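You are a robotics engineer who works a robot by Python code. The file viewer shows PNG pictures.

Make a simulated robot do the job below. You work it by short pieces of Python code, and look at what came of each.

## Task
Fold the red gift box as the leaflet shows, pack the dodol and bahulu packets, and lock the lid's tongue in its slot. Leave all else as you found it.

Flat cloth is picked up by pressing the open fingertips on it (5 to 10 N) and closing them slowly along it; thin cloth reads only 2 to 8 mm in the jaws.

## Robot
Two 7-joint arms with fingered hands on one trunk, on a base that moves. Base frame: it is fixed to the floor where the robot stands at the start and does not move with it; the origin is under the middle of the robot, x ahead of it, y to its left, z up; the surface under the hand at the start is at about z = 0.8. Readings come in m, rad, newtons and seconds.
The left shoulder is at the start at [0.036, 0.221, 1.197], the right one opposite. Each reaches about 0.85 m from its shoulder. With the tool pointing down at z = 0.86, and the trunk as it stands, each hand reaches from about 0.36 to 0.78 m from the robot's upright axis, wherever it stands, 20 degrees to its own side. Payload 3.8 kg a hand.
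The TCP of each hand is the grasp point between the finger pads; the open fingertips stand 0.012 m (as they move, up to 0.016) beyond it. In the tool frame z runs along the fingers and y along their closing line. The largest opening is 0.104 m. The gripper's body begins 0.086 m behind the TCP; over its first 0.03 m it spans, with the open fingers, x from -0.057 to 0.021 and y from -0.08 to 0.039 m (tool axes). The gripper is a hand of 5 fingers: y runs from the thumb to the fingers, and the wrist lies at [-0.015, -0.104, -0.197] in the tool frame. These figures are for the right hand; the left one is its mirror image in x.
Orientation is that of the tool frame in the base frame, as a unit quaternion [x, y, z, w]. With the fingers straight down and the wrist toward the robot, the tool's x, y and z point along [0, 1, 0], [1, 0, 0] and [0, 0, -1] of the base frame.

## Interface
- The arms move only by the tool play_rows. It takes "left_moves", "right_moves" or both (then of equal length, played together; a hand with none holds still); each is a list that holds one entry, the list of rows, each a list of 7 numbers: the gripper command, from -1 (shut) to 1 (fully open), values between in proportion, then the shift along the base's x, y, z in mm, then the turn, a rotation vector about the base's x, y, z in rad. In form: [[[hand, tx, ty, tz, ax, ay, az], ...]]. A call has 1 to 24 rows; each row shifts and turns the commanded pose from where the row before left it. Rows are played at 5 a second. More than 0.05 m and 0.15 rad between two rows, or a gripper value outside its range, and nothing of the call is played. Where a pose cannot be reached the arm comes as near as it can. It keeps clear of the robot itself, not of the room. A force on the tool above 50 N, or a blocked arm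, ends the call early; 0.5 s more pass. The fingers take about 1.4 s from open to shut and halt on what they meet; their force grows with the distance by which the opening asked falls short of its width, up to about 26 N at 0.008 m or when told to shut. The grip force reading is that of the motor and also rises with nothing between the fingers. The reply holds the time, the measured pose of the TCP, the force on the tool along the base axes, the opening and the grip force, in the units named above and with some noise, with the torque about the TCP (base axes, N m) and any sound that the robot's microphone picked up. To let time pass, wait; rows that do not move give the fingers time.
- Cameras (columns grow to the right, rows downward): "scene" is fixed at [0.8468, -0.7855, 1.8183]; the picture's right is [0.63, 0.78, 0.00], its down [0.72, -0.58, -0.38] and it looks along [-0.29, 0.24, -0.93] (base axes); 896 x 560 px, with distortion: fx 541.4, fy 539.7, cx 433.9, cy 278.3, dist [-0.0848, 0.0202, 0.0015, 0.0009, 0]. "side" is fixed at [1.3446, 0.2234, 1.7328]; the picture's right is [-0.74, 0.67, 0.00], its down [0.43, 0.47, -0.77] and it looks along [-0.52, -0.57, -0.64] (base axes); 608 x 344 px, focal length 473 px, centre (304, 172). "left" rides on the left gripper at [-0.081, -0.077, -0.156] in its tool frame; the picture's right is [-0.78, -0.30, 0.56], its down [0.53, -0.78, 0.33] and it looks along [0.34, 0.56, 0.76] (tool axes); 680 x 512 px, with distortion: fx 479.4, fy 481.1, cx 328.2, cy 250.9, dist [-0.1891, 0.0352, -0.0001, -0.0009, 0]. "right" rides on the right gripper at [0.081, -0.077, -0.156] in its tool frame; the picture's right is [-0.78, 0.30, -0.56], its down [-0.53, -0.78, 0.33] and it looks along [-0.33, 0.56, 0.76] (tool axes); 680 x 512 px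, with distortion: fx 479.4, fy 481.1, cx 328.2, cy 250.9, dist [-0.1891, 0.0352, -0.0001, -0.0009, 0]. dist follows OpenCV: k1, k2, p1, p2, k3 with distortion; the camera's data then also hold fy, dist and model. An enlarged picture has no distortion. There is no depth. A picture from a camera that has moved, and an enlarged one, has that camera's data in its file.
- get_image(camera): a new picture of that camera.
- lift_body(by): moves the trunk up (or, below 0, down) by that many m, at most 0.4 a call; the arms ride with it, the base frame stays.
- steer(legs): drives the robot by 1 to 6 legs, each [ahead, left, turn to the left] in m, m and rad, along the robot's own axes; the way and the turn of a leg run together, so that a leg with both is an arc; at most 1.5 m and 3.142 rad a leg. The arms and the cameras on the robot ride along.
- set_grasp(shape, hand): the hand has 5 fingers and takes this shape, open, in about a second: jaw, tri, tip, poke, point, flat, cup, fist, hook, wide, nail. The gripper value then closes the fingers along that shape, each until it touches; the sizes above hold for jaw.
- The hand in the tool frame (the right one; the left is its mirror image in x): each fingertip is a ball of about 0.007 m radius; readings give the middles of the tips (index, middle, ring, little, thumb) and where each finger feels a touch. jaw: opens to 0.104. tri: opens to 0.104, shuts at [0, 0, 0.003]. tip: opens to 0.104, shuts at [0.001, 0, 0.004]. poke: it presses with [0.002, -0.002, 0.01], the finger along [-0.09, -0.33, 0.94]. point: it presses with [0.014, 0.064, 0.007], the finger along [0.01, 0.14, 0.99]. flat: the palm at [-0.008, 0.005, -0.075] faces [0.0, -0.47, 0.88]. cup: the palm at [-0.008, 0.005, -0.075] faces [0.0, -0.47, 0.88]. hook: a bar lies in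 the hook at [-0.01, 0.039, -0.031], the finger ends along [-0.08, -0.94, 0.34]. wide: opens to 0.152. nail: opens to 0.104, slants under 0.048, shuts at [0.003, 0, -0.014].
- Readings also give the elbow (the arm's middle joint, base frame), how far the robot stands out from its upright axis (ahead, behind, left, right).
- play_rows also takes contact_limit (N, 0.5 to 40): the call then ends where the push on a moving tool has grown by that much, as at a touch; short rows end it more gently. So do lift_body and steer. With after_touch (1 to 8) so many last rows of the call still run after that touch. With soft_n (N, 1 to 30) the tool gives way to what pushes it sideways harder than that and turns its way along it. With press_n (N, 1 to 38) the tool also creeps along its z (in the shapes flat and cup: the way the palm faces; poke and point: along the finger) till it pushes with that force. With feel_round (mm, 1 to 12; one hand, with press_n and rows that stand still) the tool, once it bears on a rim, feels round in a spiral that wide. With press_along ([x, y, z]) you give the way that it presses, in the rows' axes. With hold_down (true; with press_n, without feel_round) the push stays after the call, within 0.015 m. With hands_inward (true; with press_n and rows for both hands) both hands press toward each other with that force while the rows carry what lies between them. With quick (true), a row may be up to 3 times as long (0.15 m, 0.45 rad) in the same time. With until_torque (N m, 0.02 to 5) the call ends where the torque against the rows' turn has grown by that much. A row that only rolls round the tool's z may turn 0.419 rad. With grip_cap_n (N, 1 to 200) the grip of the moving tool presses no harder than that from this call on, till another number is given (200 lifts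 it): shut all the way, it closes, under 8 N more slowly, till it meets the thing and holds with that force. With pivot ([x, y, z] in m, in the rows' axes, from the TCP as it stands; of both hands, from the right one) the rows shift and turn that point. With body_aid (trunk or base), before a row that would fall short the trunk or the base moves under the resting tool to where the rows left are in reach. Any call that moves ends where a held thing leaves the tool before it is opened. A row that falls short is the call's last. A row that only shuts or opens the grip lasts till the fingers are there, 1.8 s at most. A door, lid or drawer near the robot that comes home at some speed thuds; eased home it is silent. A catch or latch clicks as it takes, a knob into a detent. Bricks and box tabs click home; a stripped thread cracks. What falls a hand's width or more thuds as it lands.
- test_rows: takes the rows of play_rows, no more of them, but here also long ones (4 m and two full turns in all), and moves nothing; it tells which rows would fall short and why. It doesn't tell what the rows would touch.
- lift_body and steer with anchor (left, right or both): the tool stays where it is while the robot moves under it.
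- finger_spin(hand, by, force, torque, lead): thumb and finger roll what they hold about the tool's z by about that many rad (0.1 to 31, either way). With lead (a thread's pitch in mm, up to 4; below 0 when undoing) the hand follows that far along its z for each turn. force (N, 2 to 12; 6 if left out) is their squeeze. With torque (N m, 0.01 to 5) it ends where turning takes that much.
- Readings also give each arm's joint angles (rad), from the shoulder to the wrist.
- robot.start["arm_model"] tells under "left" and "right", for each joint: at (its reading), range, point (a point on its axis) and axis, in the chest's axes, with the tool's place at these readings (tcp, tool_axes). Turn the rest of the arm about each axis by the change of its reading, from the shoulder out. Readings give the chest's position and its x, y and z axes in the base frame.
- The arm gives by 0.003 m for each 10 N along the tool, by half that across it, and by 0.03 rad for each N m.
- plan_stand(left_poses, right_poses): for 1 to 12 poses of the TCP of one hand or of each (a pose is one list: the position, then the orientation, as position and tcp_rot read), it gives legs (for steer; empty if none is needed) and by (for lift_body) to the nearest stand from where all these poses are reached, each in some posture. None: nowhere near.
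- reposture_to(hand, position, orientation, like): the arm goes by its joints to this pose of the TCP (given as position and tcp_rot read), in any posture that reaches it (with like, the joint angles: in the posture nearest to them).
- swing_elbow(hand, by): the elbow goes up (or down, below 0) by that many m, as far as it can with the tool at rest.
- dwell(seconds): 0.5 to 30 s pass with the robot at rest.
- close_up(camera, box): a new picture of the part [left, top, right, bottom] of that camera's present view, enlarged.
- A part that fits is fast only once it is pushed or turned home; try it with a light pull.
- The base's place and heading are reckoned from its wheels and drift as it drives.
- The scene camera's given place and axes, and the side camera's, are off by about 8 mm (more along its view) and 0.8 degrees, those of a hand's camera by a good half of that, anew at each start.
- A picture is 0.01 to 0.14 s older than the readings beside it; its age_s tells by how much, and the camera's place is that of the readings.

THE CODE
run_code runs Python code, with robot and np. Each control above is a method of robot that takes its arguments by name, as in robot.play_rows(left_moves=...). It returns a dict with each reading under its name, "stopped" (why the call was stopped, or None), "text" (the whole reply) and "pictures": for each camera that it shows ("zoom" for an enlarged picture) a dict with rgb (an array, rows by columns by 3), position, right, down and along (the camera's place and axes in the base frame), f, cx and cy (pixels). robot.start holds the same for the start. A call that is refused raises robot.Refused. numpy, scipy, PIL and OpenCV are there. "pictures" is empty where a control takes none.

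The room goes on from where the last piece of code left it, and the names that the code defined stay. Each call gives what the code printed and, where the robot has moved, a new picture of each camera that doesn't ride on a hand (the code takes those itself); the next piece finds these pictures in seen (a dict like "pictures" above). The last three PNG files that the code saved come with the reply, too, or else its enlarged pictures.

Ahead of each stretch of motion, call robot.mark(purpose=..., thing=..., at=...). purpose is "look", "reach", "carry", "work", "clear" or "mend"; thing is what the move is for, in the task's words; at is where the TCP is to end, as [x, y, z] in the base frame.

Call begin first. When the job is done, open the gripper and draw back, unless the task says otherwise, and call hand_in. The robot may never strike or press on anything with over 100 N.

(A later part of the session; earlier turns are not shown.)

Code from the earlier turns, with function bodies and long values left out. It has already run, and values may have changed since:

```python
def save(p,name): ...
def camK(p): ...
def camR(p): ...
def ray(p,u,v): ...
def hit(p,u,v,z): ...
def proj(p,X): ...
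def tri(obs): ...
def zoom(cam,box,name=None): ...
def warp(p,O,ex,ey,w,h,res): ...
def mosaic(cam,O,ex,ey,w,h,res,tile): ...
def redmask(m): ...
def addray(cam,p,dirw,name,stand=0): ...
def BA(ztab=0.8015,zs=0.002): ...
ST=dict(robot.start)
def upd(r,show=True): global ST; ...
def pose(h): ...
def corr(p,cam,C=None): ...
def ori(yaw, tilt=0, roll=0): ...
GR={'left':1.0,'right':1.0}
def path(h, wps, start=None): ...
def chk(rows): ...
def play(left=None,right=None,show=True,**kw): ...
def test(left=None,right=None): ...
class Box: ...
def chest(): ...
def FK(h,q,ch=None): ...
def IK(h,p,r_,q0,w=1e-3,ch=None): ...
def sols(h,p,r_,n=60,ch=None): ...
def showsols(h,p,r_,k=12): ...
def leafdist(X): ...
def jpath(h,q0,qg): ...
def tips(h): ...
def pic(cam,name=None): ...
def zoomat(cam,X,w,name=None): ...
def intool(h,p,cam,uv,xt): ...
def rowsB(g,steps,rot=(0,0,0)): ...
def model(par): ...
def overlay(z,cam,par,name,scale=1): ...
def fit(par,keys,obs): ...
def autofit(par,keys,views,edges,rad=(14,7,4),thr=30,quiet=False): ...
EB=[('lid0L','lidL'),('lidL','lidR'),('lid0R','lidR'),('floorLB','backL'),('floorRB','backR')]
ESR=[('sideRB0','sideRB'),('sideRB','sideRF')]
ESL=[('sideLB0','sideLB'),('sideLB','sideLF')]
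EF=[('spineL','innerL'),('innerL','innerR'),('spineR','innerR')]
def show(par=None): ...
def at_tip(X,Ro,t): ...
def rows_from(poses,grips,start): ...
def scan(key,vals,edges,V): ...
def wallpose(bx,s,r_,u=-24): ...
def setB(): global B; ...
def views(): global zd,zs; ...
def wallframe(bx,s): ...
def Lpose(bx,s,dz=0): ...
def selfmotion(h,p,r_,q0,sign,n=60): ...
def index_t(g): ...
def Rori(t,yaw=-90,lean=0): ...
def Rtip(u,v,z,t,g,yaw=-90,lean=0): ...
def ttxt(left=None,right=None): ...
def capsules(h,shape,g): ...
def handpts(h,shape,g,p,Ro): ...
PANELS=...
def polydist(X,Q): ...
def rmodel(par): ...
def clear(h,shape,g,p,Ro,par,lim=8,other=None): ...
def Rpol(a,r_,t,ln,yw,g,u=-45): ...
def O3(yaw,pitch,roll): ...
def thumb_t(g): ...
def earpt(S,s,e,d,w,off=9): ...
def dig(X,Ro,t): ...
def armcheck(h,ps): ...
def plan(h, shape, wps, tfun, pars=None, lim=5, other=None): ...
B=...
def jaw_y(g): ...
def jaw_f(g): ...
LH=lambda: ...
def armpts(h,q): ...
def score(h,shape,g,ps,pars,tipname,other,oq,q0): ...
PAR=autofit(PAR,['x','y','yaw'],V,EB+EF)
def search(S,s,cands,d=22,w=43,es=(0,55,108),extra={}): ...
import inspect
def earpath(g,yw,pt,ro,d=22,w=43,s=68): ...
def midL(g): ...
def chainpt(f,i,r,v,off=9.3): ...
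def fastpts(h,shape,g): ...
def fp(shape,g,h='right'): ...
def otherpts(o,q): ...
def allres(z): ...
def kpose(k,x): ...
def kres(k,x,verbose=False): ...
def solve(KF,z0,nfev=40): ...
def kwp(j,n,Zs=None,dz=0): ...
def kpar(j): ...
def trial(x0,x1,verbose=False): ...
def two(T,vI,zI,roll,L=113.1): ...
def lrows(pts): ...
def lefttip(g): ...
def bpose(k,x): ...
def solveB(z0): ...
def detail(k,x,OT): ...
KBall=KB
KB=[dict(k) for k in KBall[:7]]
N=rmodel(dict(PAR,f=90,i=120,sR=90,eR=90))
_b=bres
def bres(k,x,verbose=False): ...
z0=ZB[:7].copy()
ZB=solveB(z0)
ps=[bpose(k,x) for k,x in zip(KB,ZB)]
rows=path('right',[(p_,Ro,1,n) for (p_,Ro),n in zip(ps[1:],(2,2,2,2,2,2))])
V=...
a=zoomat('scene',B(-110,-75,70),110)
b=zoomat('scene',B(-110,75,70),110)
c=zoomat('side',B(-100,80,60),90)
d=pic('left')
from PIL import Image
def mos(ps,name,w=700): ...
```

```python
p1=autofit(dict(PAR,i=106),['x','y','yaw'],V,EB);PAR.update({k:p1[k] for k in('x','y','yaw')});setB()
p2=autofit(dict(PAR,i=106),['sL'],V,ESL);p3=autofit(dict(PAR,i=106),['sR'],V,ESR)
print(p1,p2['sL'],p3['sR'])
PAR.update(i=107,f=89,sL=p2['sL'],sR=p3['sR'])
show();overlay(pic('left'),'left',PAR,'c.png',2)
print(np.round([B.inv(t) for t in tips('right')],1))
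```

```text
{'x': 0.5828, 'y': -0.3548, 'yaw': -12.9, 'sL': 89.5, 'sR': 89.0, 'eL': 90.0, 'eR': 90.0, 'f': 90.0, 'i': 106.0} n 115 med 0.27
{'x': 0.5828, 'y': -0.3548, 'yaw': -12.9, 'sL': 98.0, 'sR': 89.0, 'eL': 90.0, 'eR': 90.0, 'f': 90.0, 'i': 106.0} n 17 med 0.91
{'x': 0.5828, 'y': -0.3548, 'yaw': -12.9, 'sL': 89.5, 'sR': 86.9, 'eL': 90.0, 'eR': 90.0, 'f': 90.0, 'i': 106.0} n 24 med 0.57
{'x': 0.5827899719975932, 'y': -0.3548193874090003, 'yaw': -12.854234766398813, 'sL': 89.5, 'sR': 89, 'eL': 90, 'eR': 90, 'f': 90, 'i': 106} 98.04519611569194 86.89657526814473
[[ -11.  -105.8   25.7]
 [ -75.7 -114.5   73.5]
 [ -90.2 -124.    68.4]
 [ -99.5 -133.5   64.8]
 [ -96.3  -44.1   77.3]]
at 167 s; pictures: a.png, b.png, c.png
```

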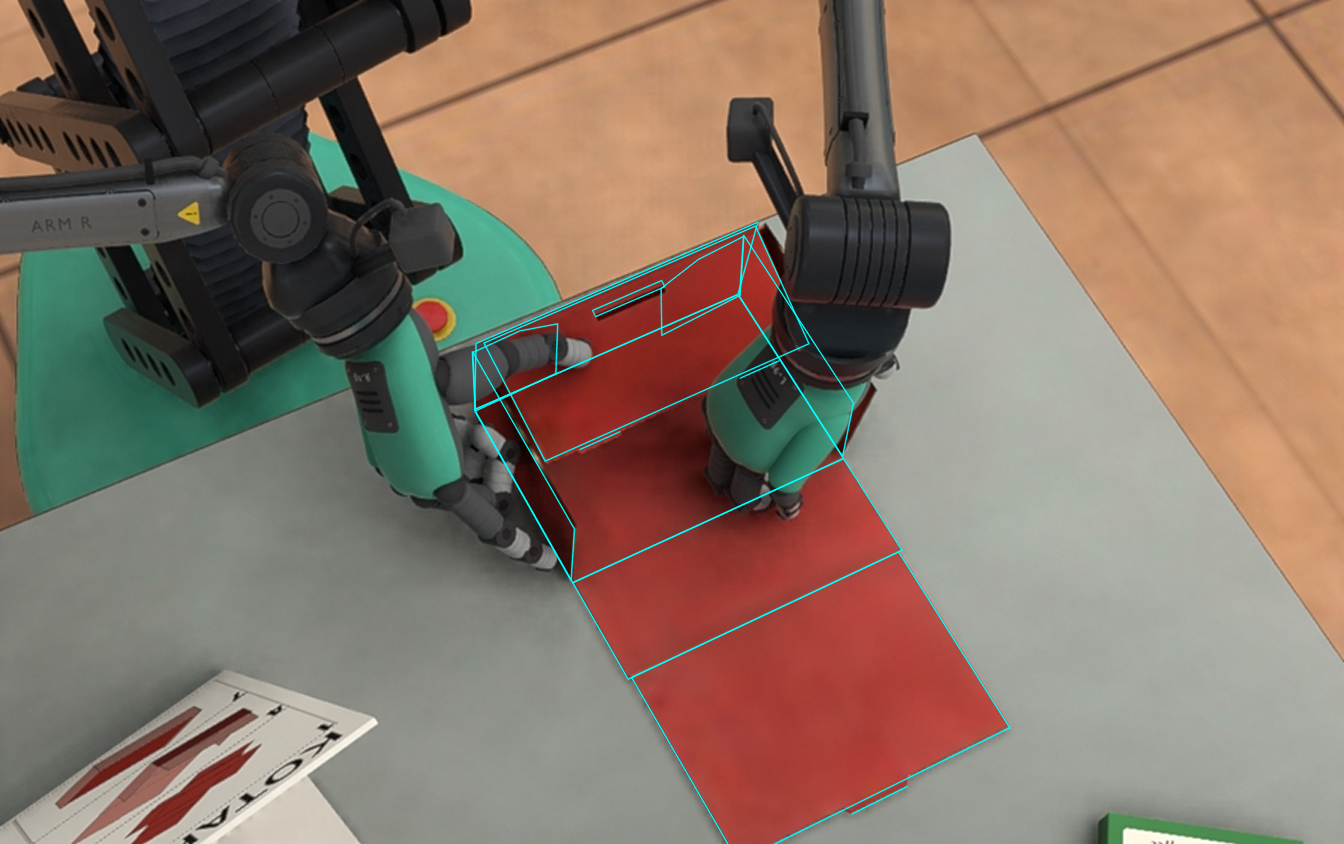

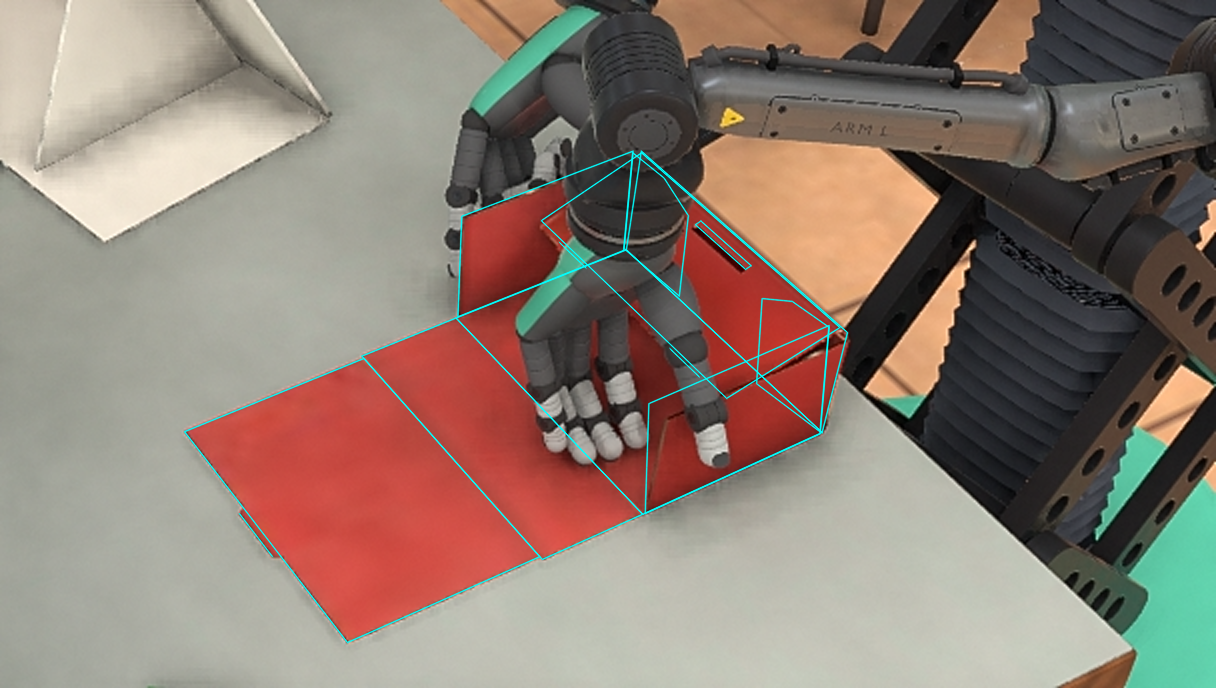

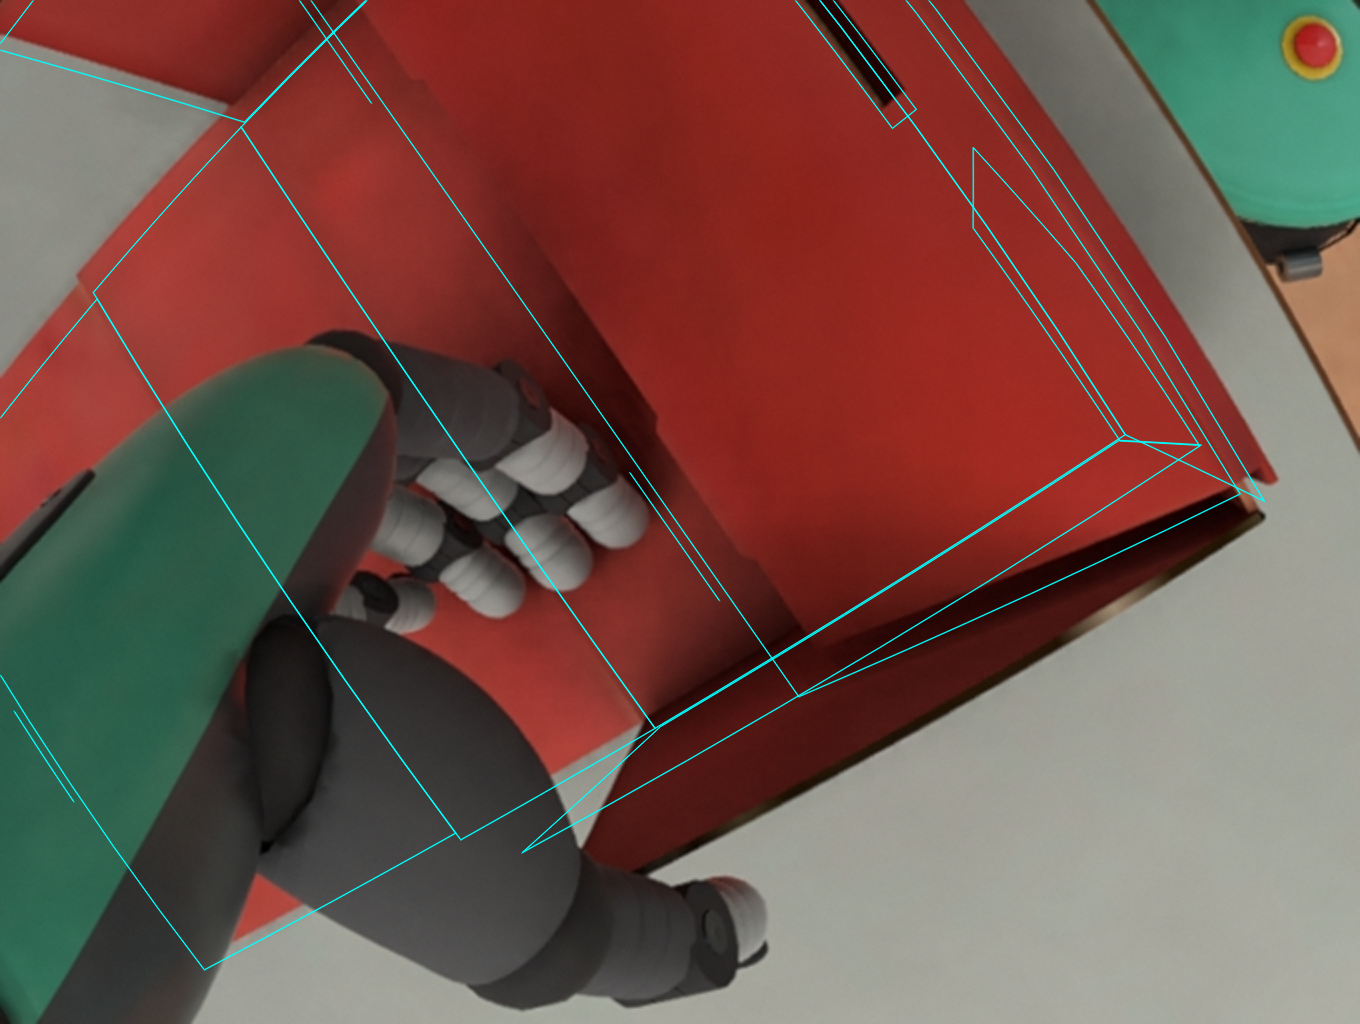

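```python
PAR.update(sL=88,i=110)
def lidx(g): return np.array([-0.006,np.interp(g,[-1,1],[0.007,0.059]),0.0035])
RH=lambda:('right','nail',GR['right'],*pose('right'))
print(B.inv(tips('left')[0]).round(0))
wps=[((-24,50,48),O3(-89,-30,-2),0.45,3),((-34,42,102),O3(-66,-12,-4),0.5,5),((-60,16,104),O3(-26,4,-6),0.5,5),((-70,1,88),O3(0,17,-6),0.25,4)]
rows=plan('left','jaw',wps,lidx,lim=9,other=RH())
```

```text
[-29.  48.   9.]
(17, np.float64(16.5), np.float64(0.151)) every row is in reach
at 169 s; pictures: scene, side
```

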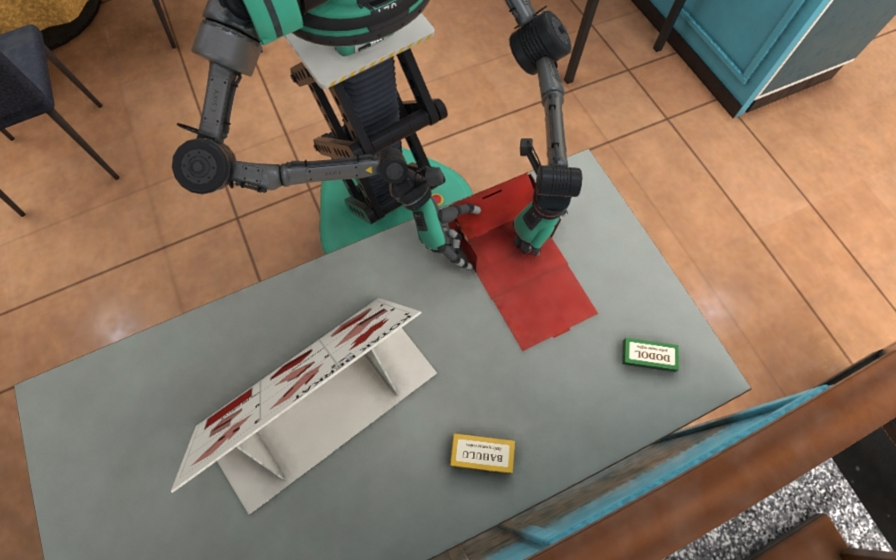

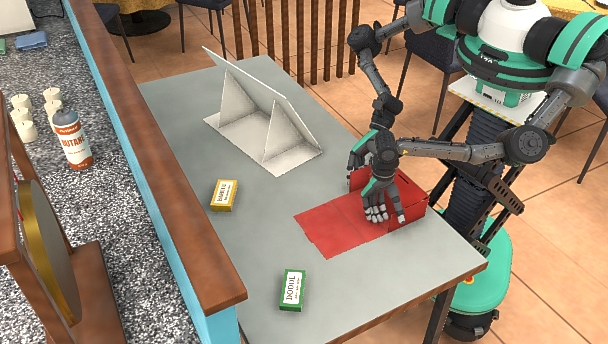

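```python
wps[2]=wps[2][:3]+(6,)
rows=plan('left','jaw',wps,lidx,lim=9,other=RH())
if chk(rows)[2]<=0.15:
    robot.mark(purpose='reach',thing='front wall and inner panel of the gift box',at=list(dig(wps[-1][0],wps[-1][1],lidx(wps[-1][2]))[0]))
    r=play(left=rows)
    V=views();p1=autofit(PAR,['x','y','yaw'],V,EB);PAR.update({k:p1[k] for k in('x','y','yaw')});setB()
    print(np.round([B.inv(t) for t in tips('left')],1),np.round(B.inv(tips('right')[4]),1))
    show();pr=pic('right','c.png')
```

```text
(18, np.float64(14.1), np.float64(0.127)) every row is in reach
t 175.6 stopped None
  left [0.4749, -0.3273, 0.8746] F [-0.6, -0.2, 0.4] T [-0.03, -0.04, 0.0] gap 0.0599 gf 0.1 q [0.119, 0.351, -0.606, 2.213, -0.127, -1.18, 0.654] elb [0.1245, -0.0245, 0.9196]
  right [0.5081, -0.4194, 0.85] F [1.2, 0.2, 2.3] T [0.08, 0.03, -0.01] gap 0.0849 gf 0.2 q [0.798, 0.843, -1.258, 2.044, 0.274, -1.012, 2.574] elb [0.1705, -0.7606, 1.0419]
  > right_touch: [-, -, -, -, [-0.0056, -0.06, 0.0079]]
  > left joints allow a turn about the tool's z of: [4.363, -0.873]
{'x': 0.5825, 'y': -0.355, 'yaw': -12.9, 'sL': 88.0, 'sR': 86.9, 'eL': 90.0, 'eR': 90.0, 'f': 89.0, 'i': 110.0} n 115 med 0.29
[[ -72.4    0.3   80.7]
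 [ -70.7   16.1   79.2]
 [ -67.6   33.1   81.8]
 [ -70.7   50.3   92.6]
 [-140.2    5.4   58.3]] [-96.5 -45.   72.1]
at 178 s; pictures: scene, side, a.png, b.png, c.png
```

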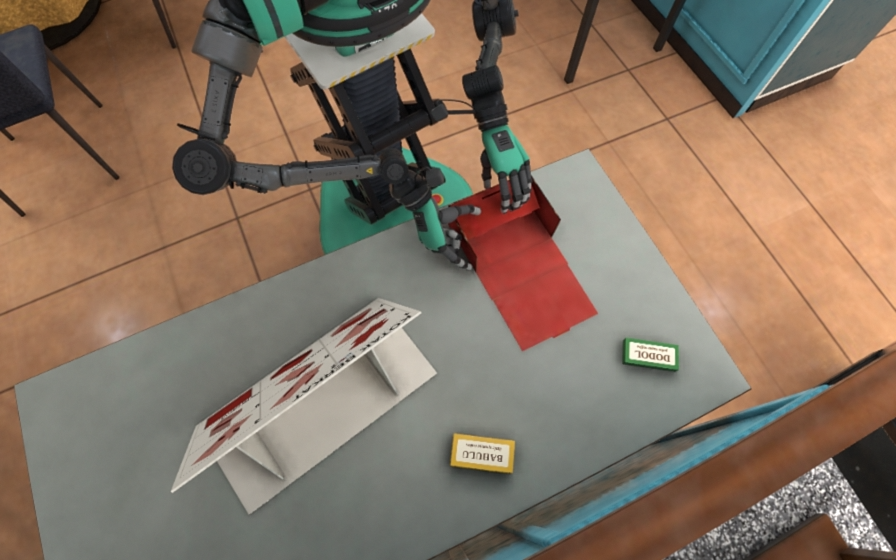

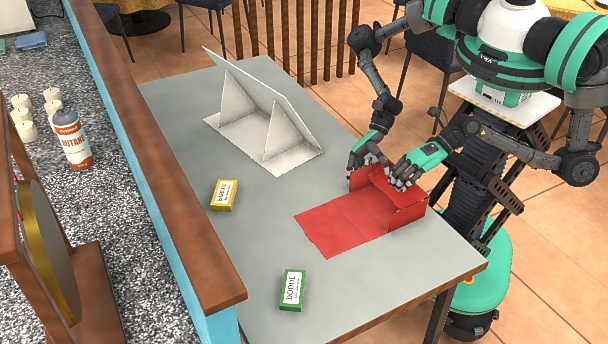

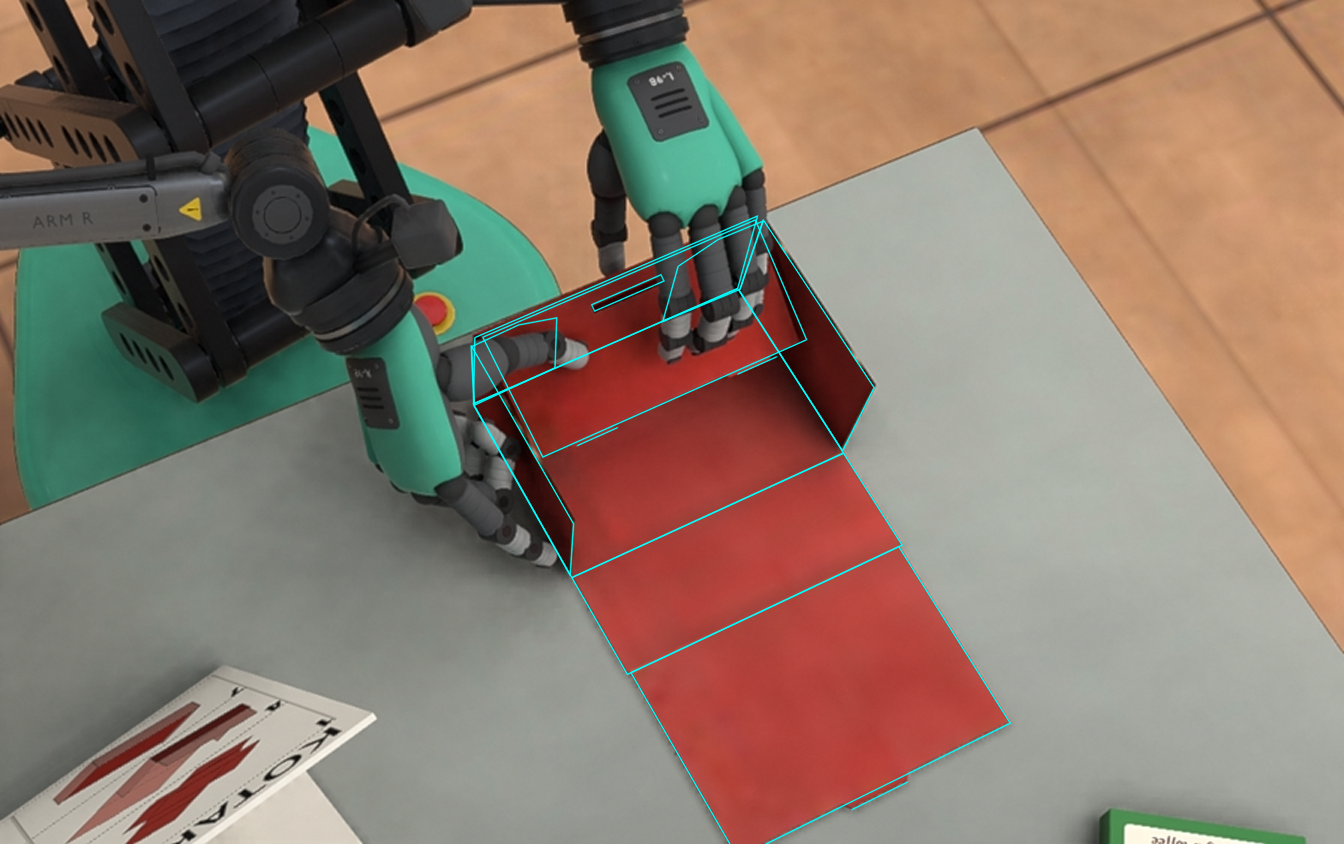

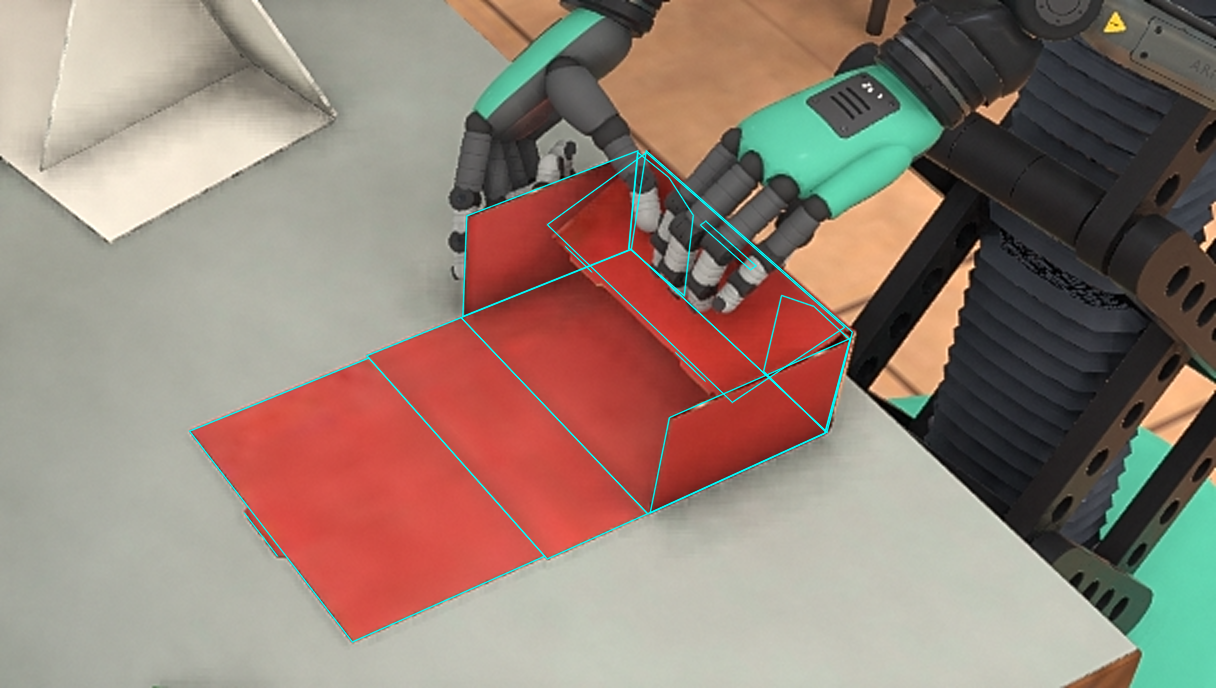

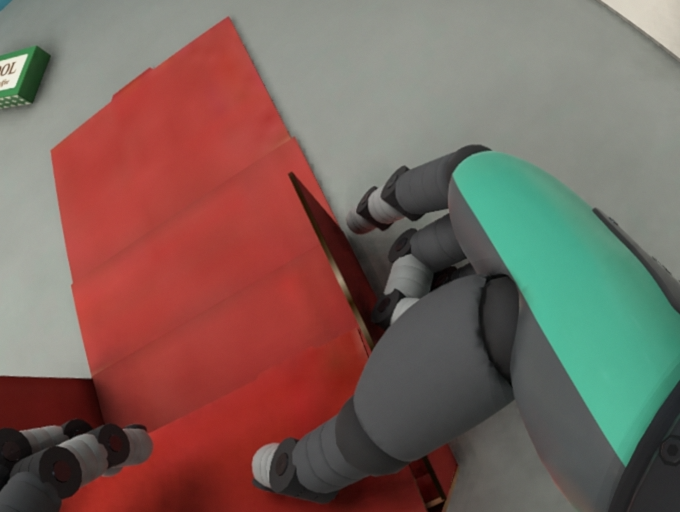

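```python
PAR.update(i=121,f=88.5)
def pinch(i,zt,r_=49,v=0,roll=-5,ut=-136.0):
    Pf=chainpt(89.5,i,r_,v,8.4);d=np.hypot(Pf[0]-ut,Pf[2]-zt);g=float(np.interp((d-1)/2,[7,59],[-1,1]))
    return Pf,O3(0,np.degrees(np.arctan2(Pf[2]-zt,Pf[0]-ut)),roll),g
wps=[pinch(121,45,ut=-138)+(3,),pinch(135,38,ut=-137)+(2,),pinch(150,33)+(2,),pinch(163,30)+(2,)]
for w in wps: print(w[0].round(),round(w[2],2))
rowsL=plan('left','jaw',wps,lidx,pars=[dict(i=i,f=89.5) for i in(121,135,150,163)],lim=2.5,other=RH())
p_,Ro=pose('right');T=B.inv(tips('right')[4])
wr=[(T,Ro,1,3),(T+[0,-12,18],Ro,1,2),(T+[-5,-75,62],Ro,1,4)]
rowsR=plan('right','nail',wr,lambda g:Ro.inv().apply(tips('right')[4]-p_),pars=[dict(i=i) for i in(121,135,163)],lim=4,other=LH())
```

```text
[-77.   0.  61.] -0.09
[-83.   0.  50.] -0.22
[-91.   0.  40.] -0.42
[-101.    0.   33.] -0.61
 row 3 idx0-inner:0 mid0-inner:-1 ring0-inner:1
 row 4 thb0-front:2 idx0-inner:0 mid0-inner:-1 ring0-inner:1
 row 5 thb0-front:2 idx0-inner:0 mid0-inner:-1 ring0-inner:1
 row 6 thb0-front:1 idx0-inner:-0 mid0-inner:-1 ring0-inner:1
 row 7 thb0-front:1 idx0-inner:0 mid0-inner:-1 ring0-inner:1
 row 8 thb0-front:1 idx0-inner:0 mid0-inner:-1 ring0-inner:1
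 row 9 thb0-front:1 idx0-inner:0 mid0-inner:-0 ring0-inner:1
(9, np.float64(6.2), np.float64(0.032)) every row is in reach
 row 1 idx0-sideR:4 mid0-sideR:3 mid1-sideR:2 thb0-inner:-1
 row 2 idx0-sideR:4 mid0-sideR:3 mid1-sideR:2 thb0-inner:-1
 row 3 idx0-sideR:4 mid0-sideR:3 mid1-sideR:2 thb0-inner:-1
(9, np.float64(24.1), np.float64(0.0)) every row is in reach
at 180 s; pictures: scene, side
```

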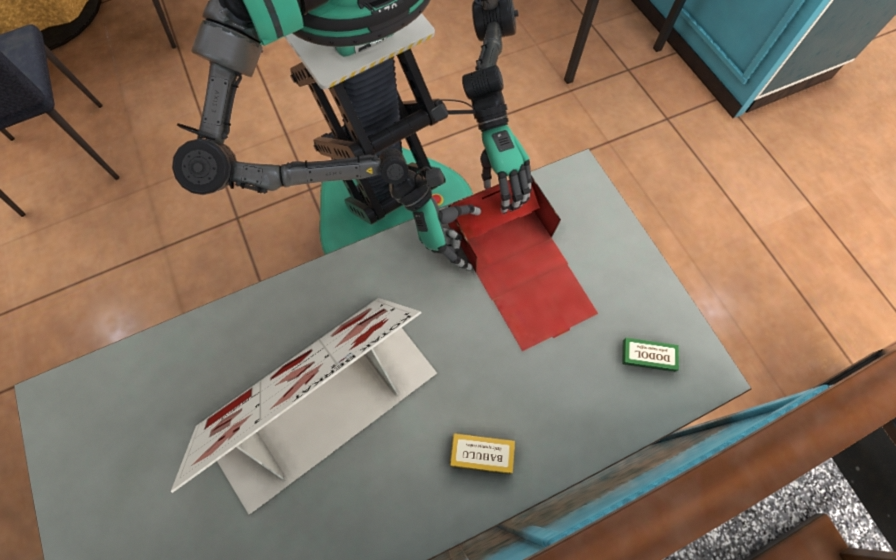

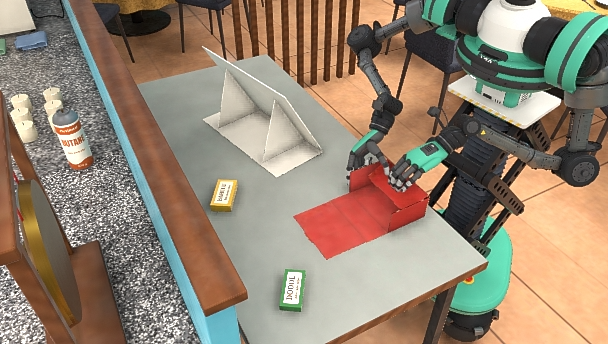

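```python
tR=Ro.inv().apply(tips('right')[4]-p_)
wr=[(T,Ro,1,3),(T+[0,-10,18],Ro,1,2),(T+[0,-45,75],Ro,1,4)]
rowsR=plan('right','nail',wr,lambda g:tR,pars=[dict(i=i) for i in(121,135,163)],lim=2,other=LH())
robot.mark(purpose='work',thing='inner front panel of the gift box',at=list(dig(wps[-1][0],wps[-1][1],lidx(wps[-1][2]))[0]))
r=play(left=rowsL,right=rowsR)
V=views();p1=autofit(dict(PAR,i=163),['x','y','yaw'],V,EB);PAR.update({k:p1[k] for k in('x','y','yaw')});setB();PAR.update(i=163,f=90)
print(np.round([B.inv(t) for t in tips('left')],1),ST['left_fingertips'])
show();pr=pic('right','c.png')
```

```text
row 1 mid1-sideR:2 thb0-inner:-1
 row 2 mid1-sideR:2 thb0-inner:-1
 row 3 mid1-sideR:2 thb0-inner:-1
(9, np.float64(19.9), np.float64(0.0)) every row is in reach
t 185.3 stopped None
  left [0.4659, -0.3236, 0.8346] F [0.6, 0.8, -0.3] T [0.05, 0.04, -0.02] gap 0.0195 gf 7.8 q [0.175, 0.309, -0.604, 2.11, -0.009, -1.326, 0.599] elb [0.1375, -0.0401, 0.9178]
  right [0.4961, -0.4619, 0.9246] F [0.4, 0.2, -1.0] T [-0.02, 0.01, 0.0] gap 0.0921 gf 0.0 q [0.86, 1.045, -1.141, 2.239, 0.492, -1.059, 2.492] elb [0.1474, -0.7997, 1.0829]
  > left_touch: [[-0.0048, 0.0083, 0.0036], [0.0116, 0.0088, 0.0034], -, -, [0.0, -0.0036, 0.0005]]
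  > left joints allow a turn about the tool's z of: [4.014, -1.222]
  > right joints allow a turn about the tool's z of: [1.222, -1.222]
{'x': 0.5865, 'y': -0.359, 'yaw': -14.3, 'sL': 88.0, 'sR': 86.9, 'eL': 90.0, 'eR': 90.0, 'f': 88.5, 'i': 163.0} n 114 med 0.29
[[-109.6    1.9   31.7]
 [-108.8   19.    30.4]
 [-103.3   34.3   33.6]
 [-110.1   51.3   43.2]
 [-133.6    7.7   31.5]] [[-0.0059, 0.0131, 0.003], [0.0113, 0.0142, 0.003], [0.0262, 0.0202, -0.001], [0.0424, 0.0146, -0.0126], [0.0002, -0.0107, 0.0007]]
at 188 s; pictures: scene, side, a.png, b.png, c.png
```

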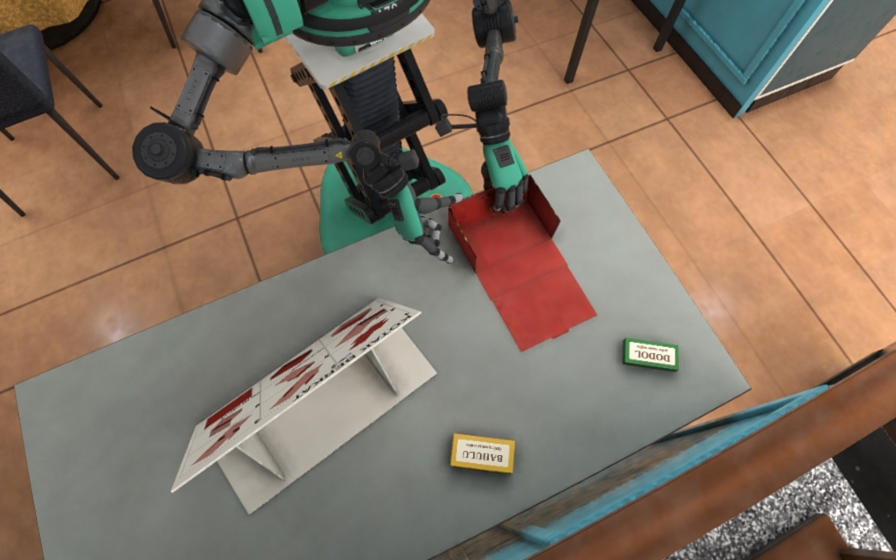

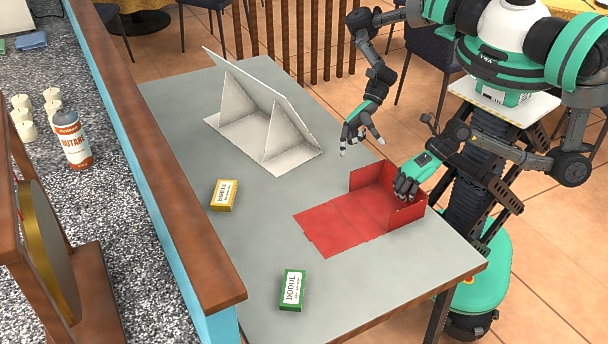

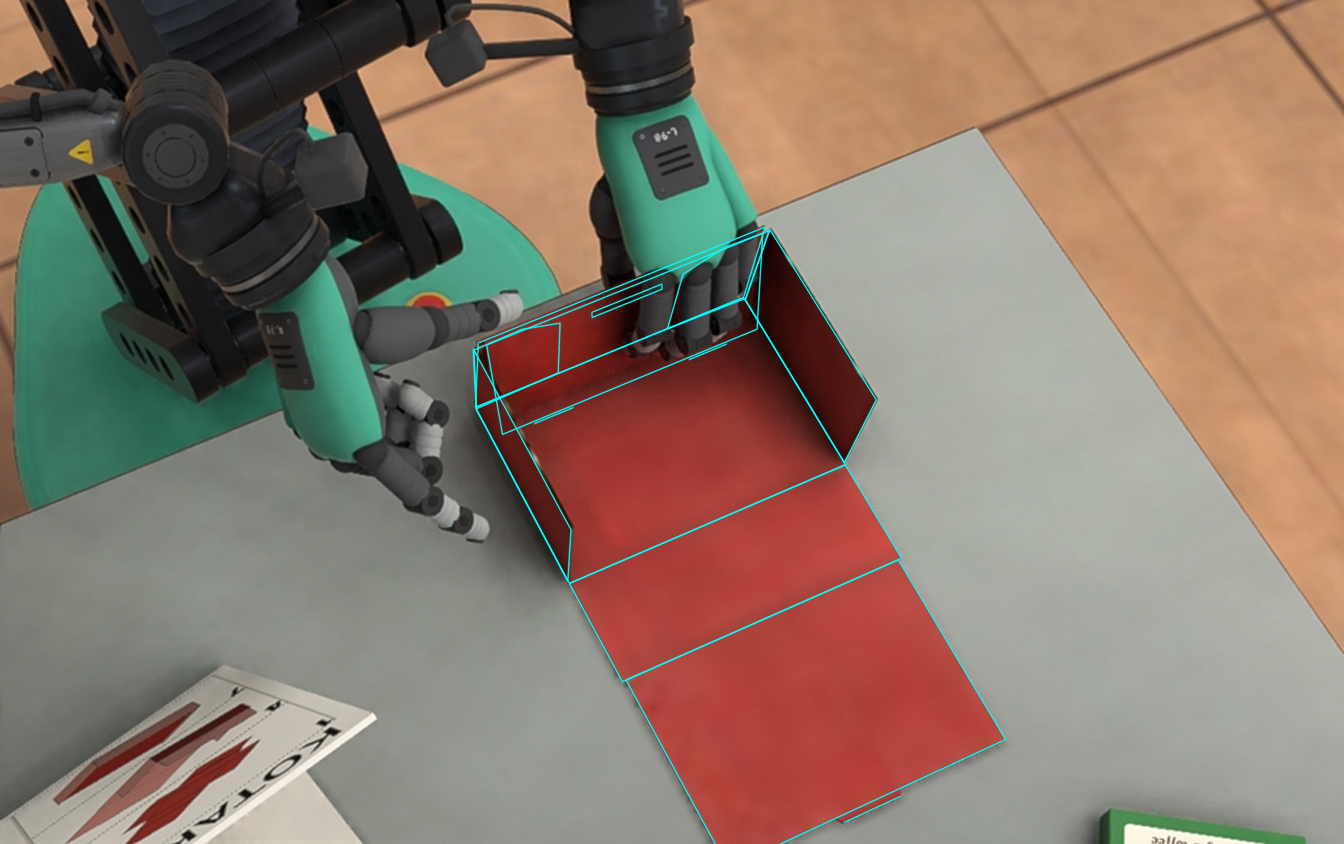

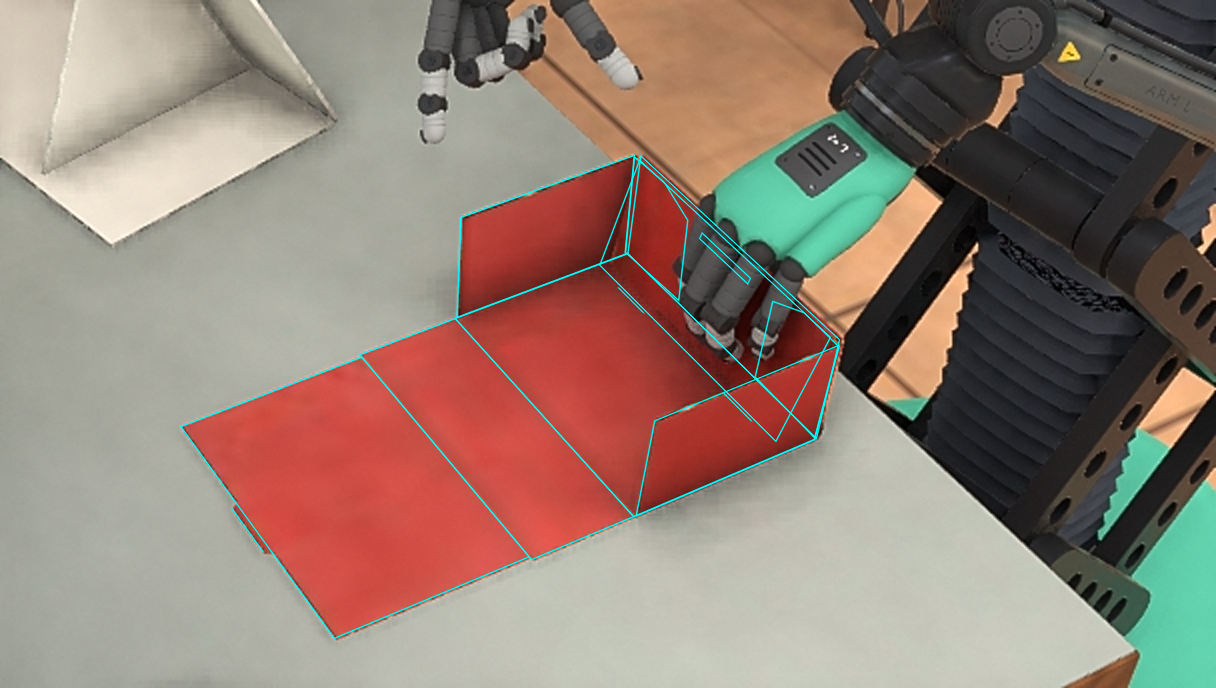

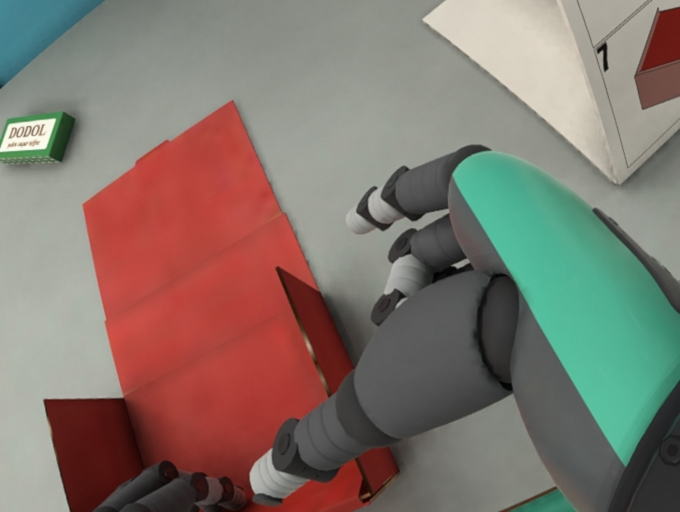

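```python
robot.mark(purpose='work',thing='inner front panel tabs of the gift box',at=list(pose('left')[0]))
r=play(left=[[-0.75,0,0,0,0,0,0],[-0.9,0,0,0,0,0,0],[-1,0,0,0,0,0,0]])
V=views();p1=autofit(dict(PAR,i=180),['x','y','yaw'],V,EB);PAR.update({k:p1[k] for k in('x','y','yaw')});setB();PAR.update(i=180,f=90)
print(np.round([B.inv(t) for t in tips('left')],1),ST['left_fingertips'])
a=zoomat('scene',B(-110,-50,30),100);b=zoomat('side',B(-110,-50,30),70);c=zoomat('side',B(-110,70,40),70);d=pic('left')
mos([a,b,c,d],'c.png')
```

```text
t 189.2 stopped None
  left [0.4659, -0.3237, 0.8349] F [0.5, 0.4, 0.2] T [-0.03, 0.01, 0.0] gap 0.0113 gf 25.8 q [0.175, 0.309, -0.604, 2.11, -0.007, -1.325, 0.599] elb [0.1375, -0.0401, 0.9178]
  right [0.4961, -0.462, 0.9246] F [-0.5, -0.2, 0.4] T [-0.01, -0.02, 0.04] gap 0.0921 gf 0.0 q [0.86, 1.045, -1.141, 2.239, 0.492, -1.059, 2.492] elb [0.1474, -0.7997, 1.0829]
  > left_mean force: [0.28, 0.11, 0.13]
  > left_touch: [[-0.0059, 0.0058, 0.0025], [0.0099, 0.0055, 0.001], -, [0.0422, 0.0051, -0.0134], [0.0004, -0.0012, 0.0007]]
  > right_mean force: [0.04, -0.15, 0.22]
  > left joints allow a turn about the tool's z of: [4.014, -1.222]
{'x': 0.5924, 'y': -0.353, 'yaw': -10.8, 'sL': 88.0, 'sR': 86.9, 'eL': 90.0, 'eR': 90.0, 'f': 90.0, 'i': 180.0} n 115 med 0.41
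[[-117.6    1.5   32.1]
 [-116.4   18.    31.5]
 [-112.6   34.1   33. ]
 [-115.9   51.7   43.1]
 [-132.2    7.4   32.8]] [[-0.006, 0.0095, 0.0027], [0.0105, 0.0099, 0.0019], [0.0266, 0.0131, -0.0008], [0.0431, 0.0099, -0.0127], [-0.001, -0.0053, 0.0002]]
at 192 s; pictures: scene, side, c.png
```

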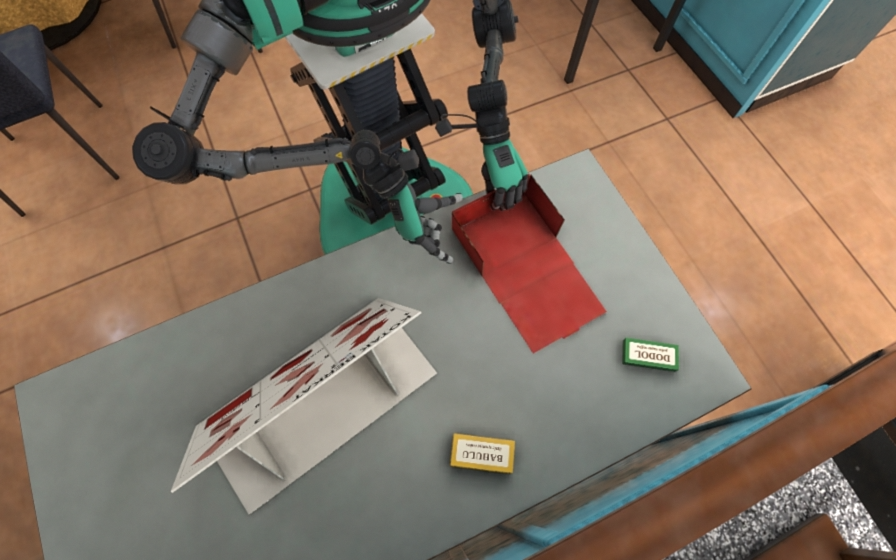

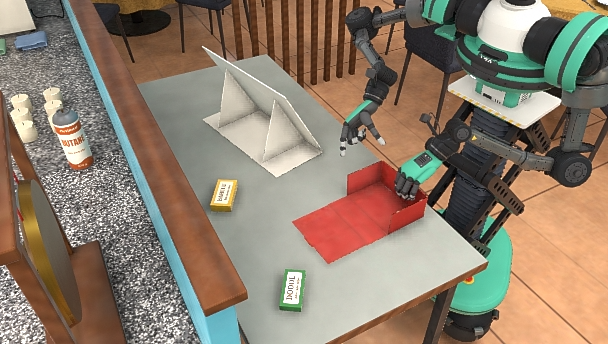

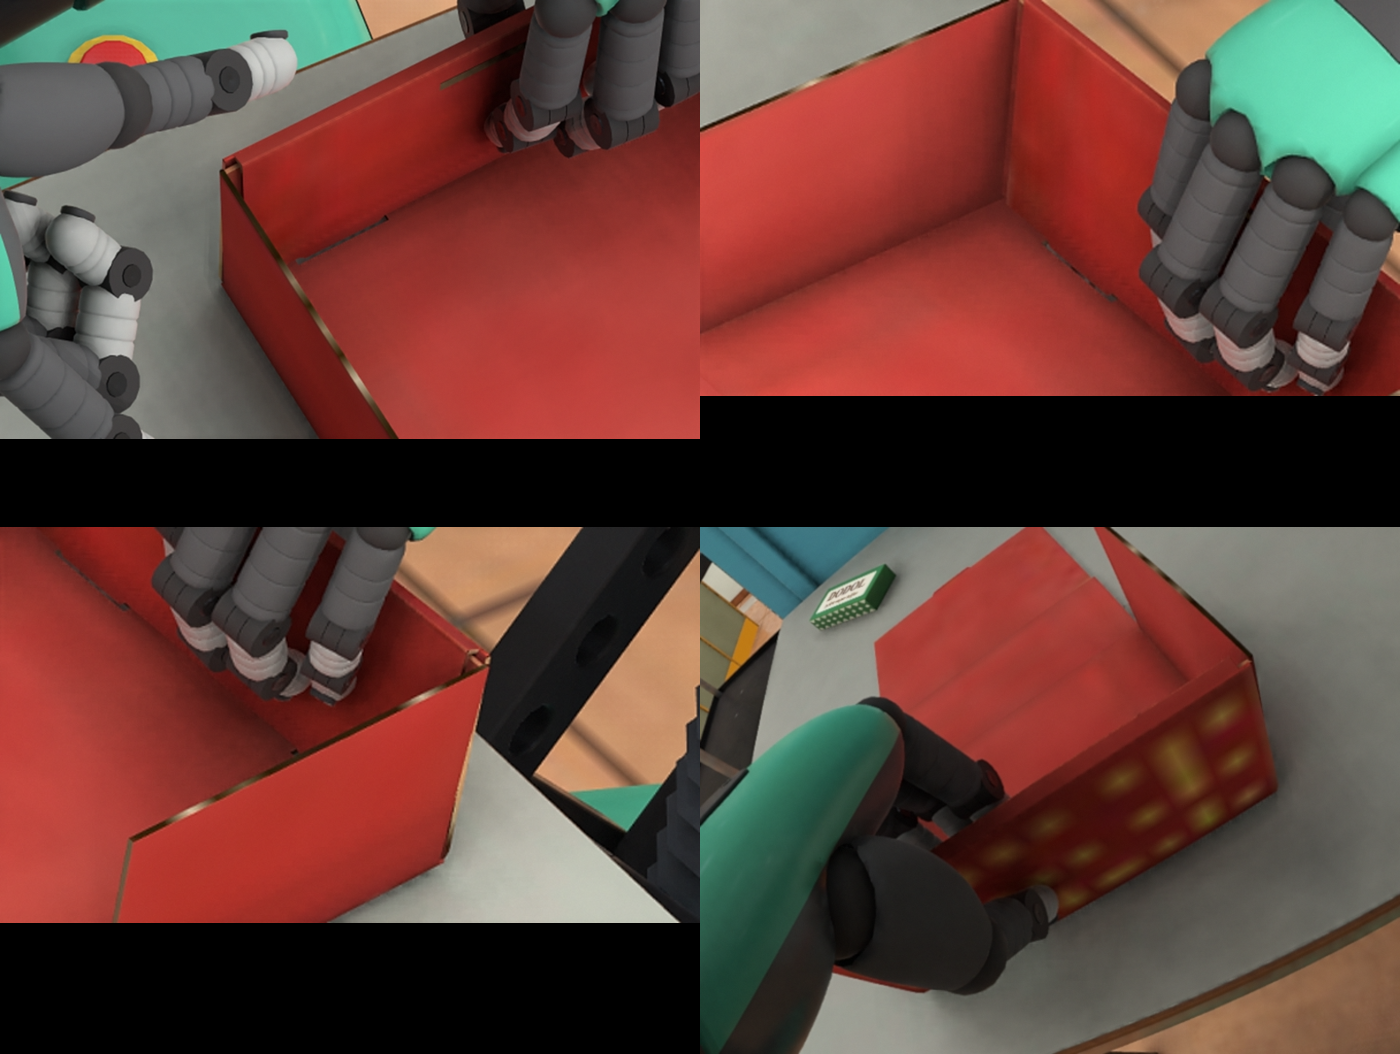

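```python
print(r['text']);print([k for k in r])
a=zoomat('scene',B(-120,-52,3),45);b=zoomat('side',B(-120,-52,3),36);c=zoomat('side',B(-120,52,3),36);d=zoomat('scene',B(-124,-85,60),60)
mos([a,b,c,d],'c.png')
```

```text
time: 189.2
left_position: [0.4659, -0.3237, 0.8349]
left_tcp_rot: [0.784, 0.618, -0.007, 0.061]
left_contact_force: [0.5, 0.4, 0.2]
left_mean force: [0.28, 0.11, 0.13]
left_wrist_torque: [-0.03, 0.01, 0.0]
left_finger_gap: 0.0113
left_grasp_force: 25.8
left_shape: jaw
left_fingertips: [[-0.006, 0.0095, 0.0027], [0.0105, 0.0099, 0.0019], [0.0266, 0.0131, -0.0008], [0.0431, 0.0099, -0.0127], [-0.001, -0.0053, 0.0002]]
left_touch: [[-0.0059, 0.0058, 0.0025], [0.0099, 0.0055, 0.001], -, [0.0422, 0.0051, -0.0134], [0.0004, -0.0012, 0.0007]]
left_joint angles: [0.175, 0.309, -0.604, 2.11, -0.007, -1.325, 0.599]
left_elbow: [0.1375, -0.0401, 0.9178]
right_position: [0.4961, -0.462, 0.9246]
right_tcp_rot: [0.859, 0.232, 0.32, -0.326]
right_contact_force: [-0.5, -0.2, 0.4]
right_mean force: [0.04, -0.15, 0.22]
right_wrist_torque: [-0.01, -0.02, 0.04]
right_finger_gap: 0.0921
right_grasp_force: 0.0
right_shape: nail
right_fingertips: [[0.0008, 0.0593, 0.0026], [-0.0092, -0.004, -0.0468], [-0.025, -0.0076, -0.0547], [-0.0366, -0.008, -0.0622], [0.0006, -0.0595, 0.0008]]
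right_joint angles: [0.86, 1.045, -1.141, 2.239, 0.492, -1.059, 2.492]
right_elbow: [0.1474, -0.7997, 1.0829]
left joints allow a turn about the tool's z of: [4.014, -1.222]
trunk travel left (down, up): [-0.272, 0.185]
robot x, y, heading: [0.0279, -0.3277, -0.094]
stands out: [0.531, 0.351, 0.359, 0.531]
chest position: [0.0248, -0.3245, 1.1997]
chest axes: [[0.9917, -0.0907, -0.0908], [0.091, 0.9958, 0.0001], [0.0904, -0.0083, 0.9959]]
['stopped', 'text', 'time', 'left_position', 'left_tcp_rot', 'left_contact_force', 'left_mean force', 'left_wrist_torque', 'left_finger_gap', 'left_grasp_force', 'left_shape', 'left_fingertips', 'left_touch', 'left_joint angles', 'left_elbow', 'right_position', 'right_tcp_rot', 'right_contact_force', 'right_mean force', 'right_wrist_torque', 'right_finger_gap', 'right_grasp_force', 'right_shape', 'right_fingertips', 'right_joint angles', 'right_elbow', "left joints allow a turn about the tool's z of", 'trunk travel left (down, up)', 'robot x, y, heading', 'stands out', 'chest position', 'chest axes', 'pictures']
at 195 s; pictures: c.png
```

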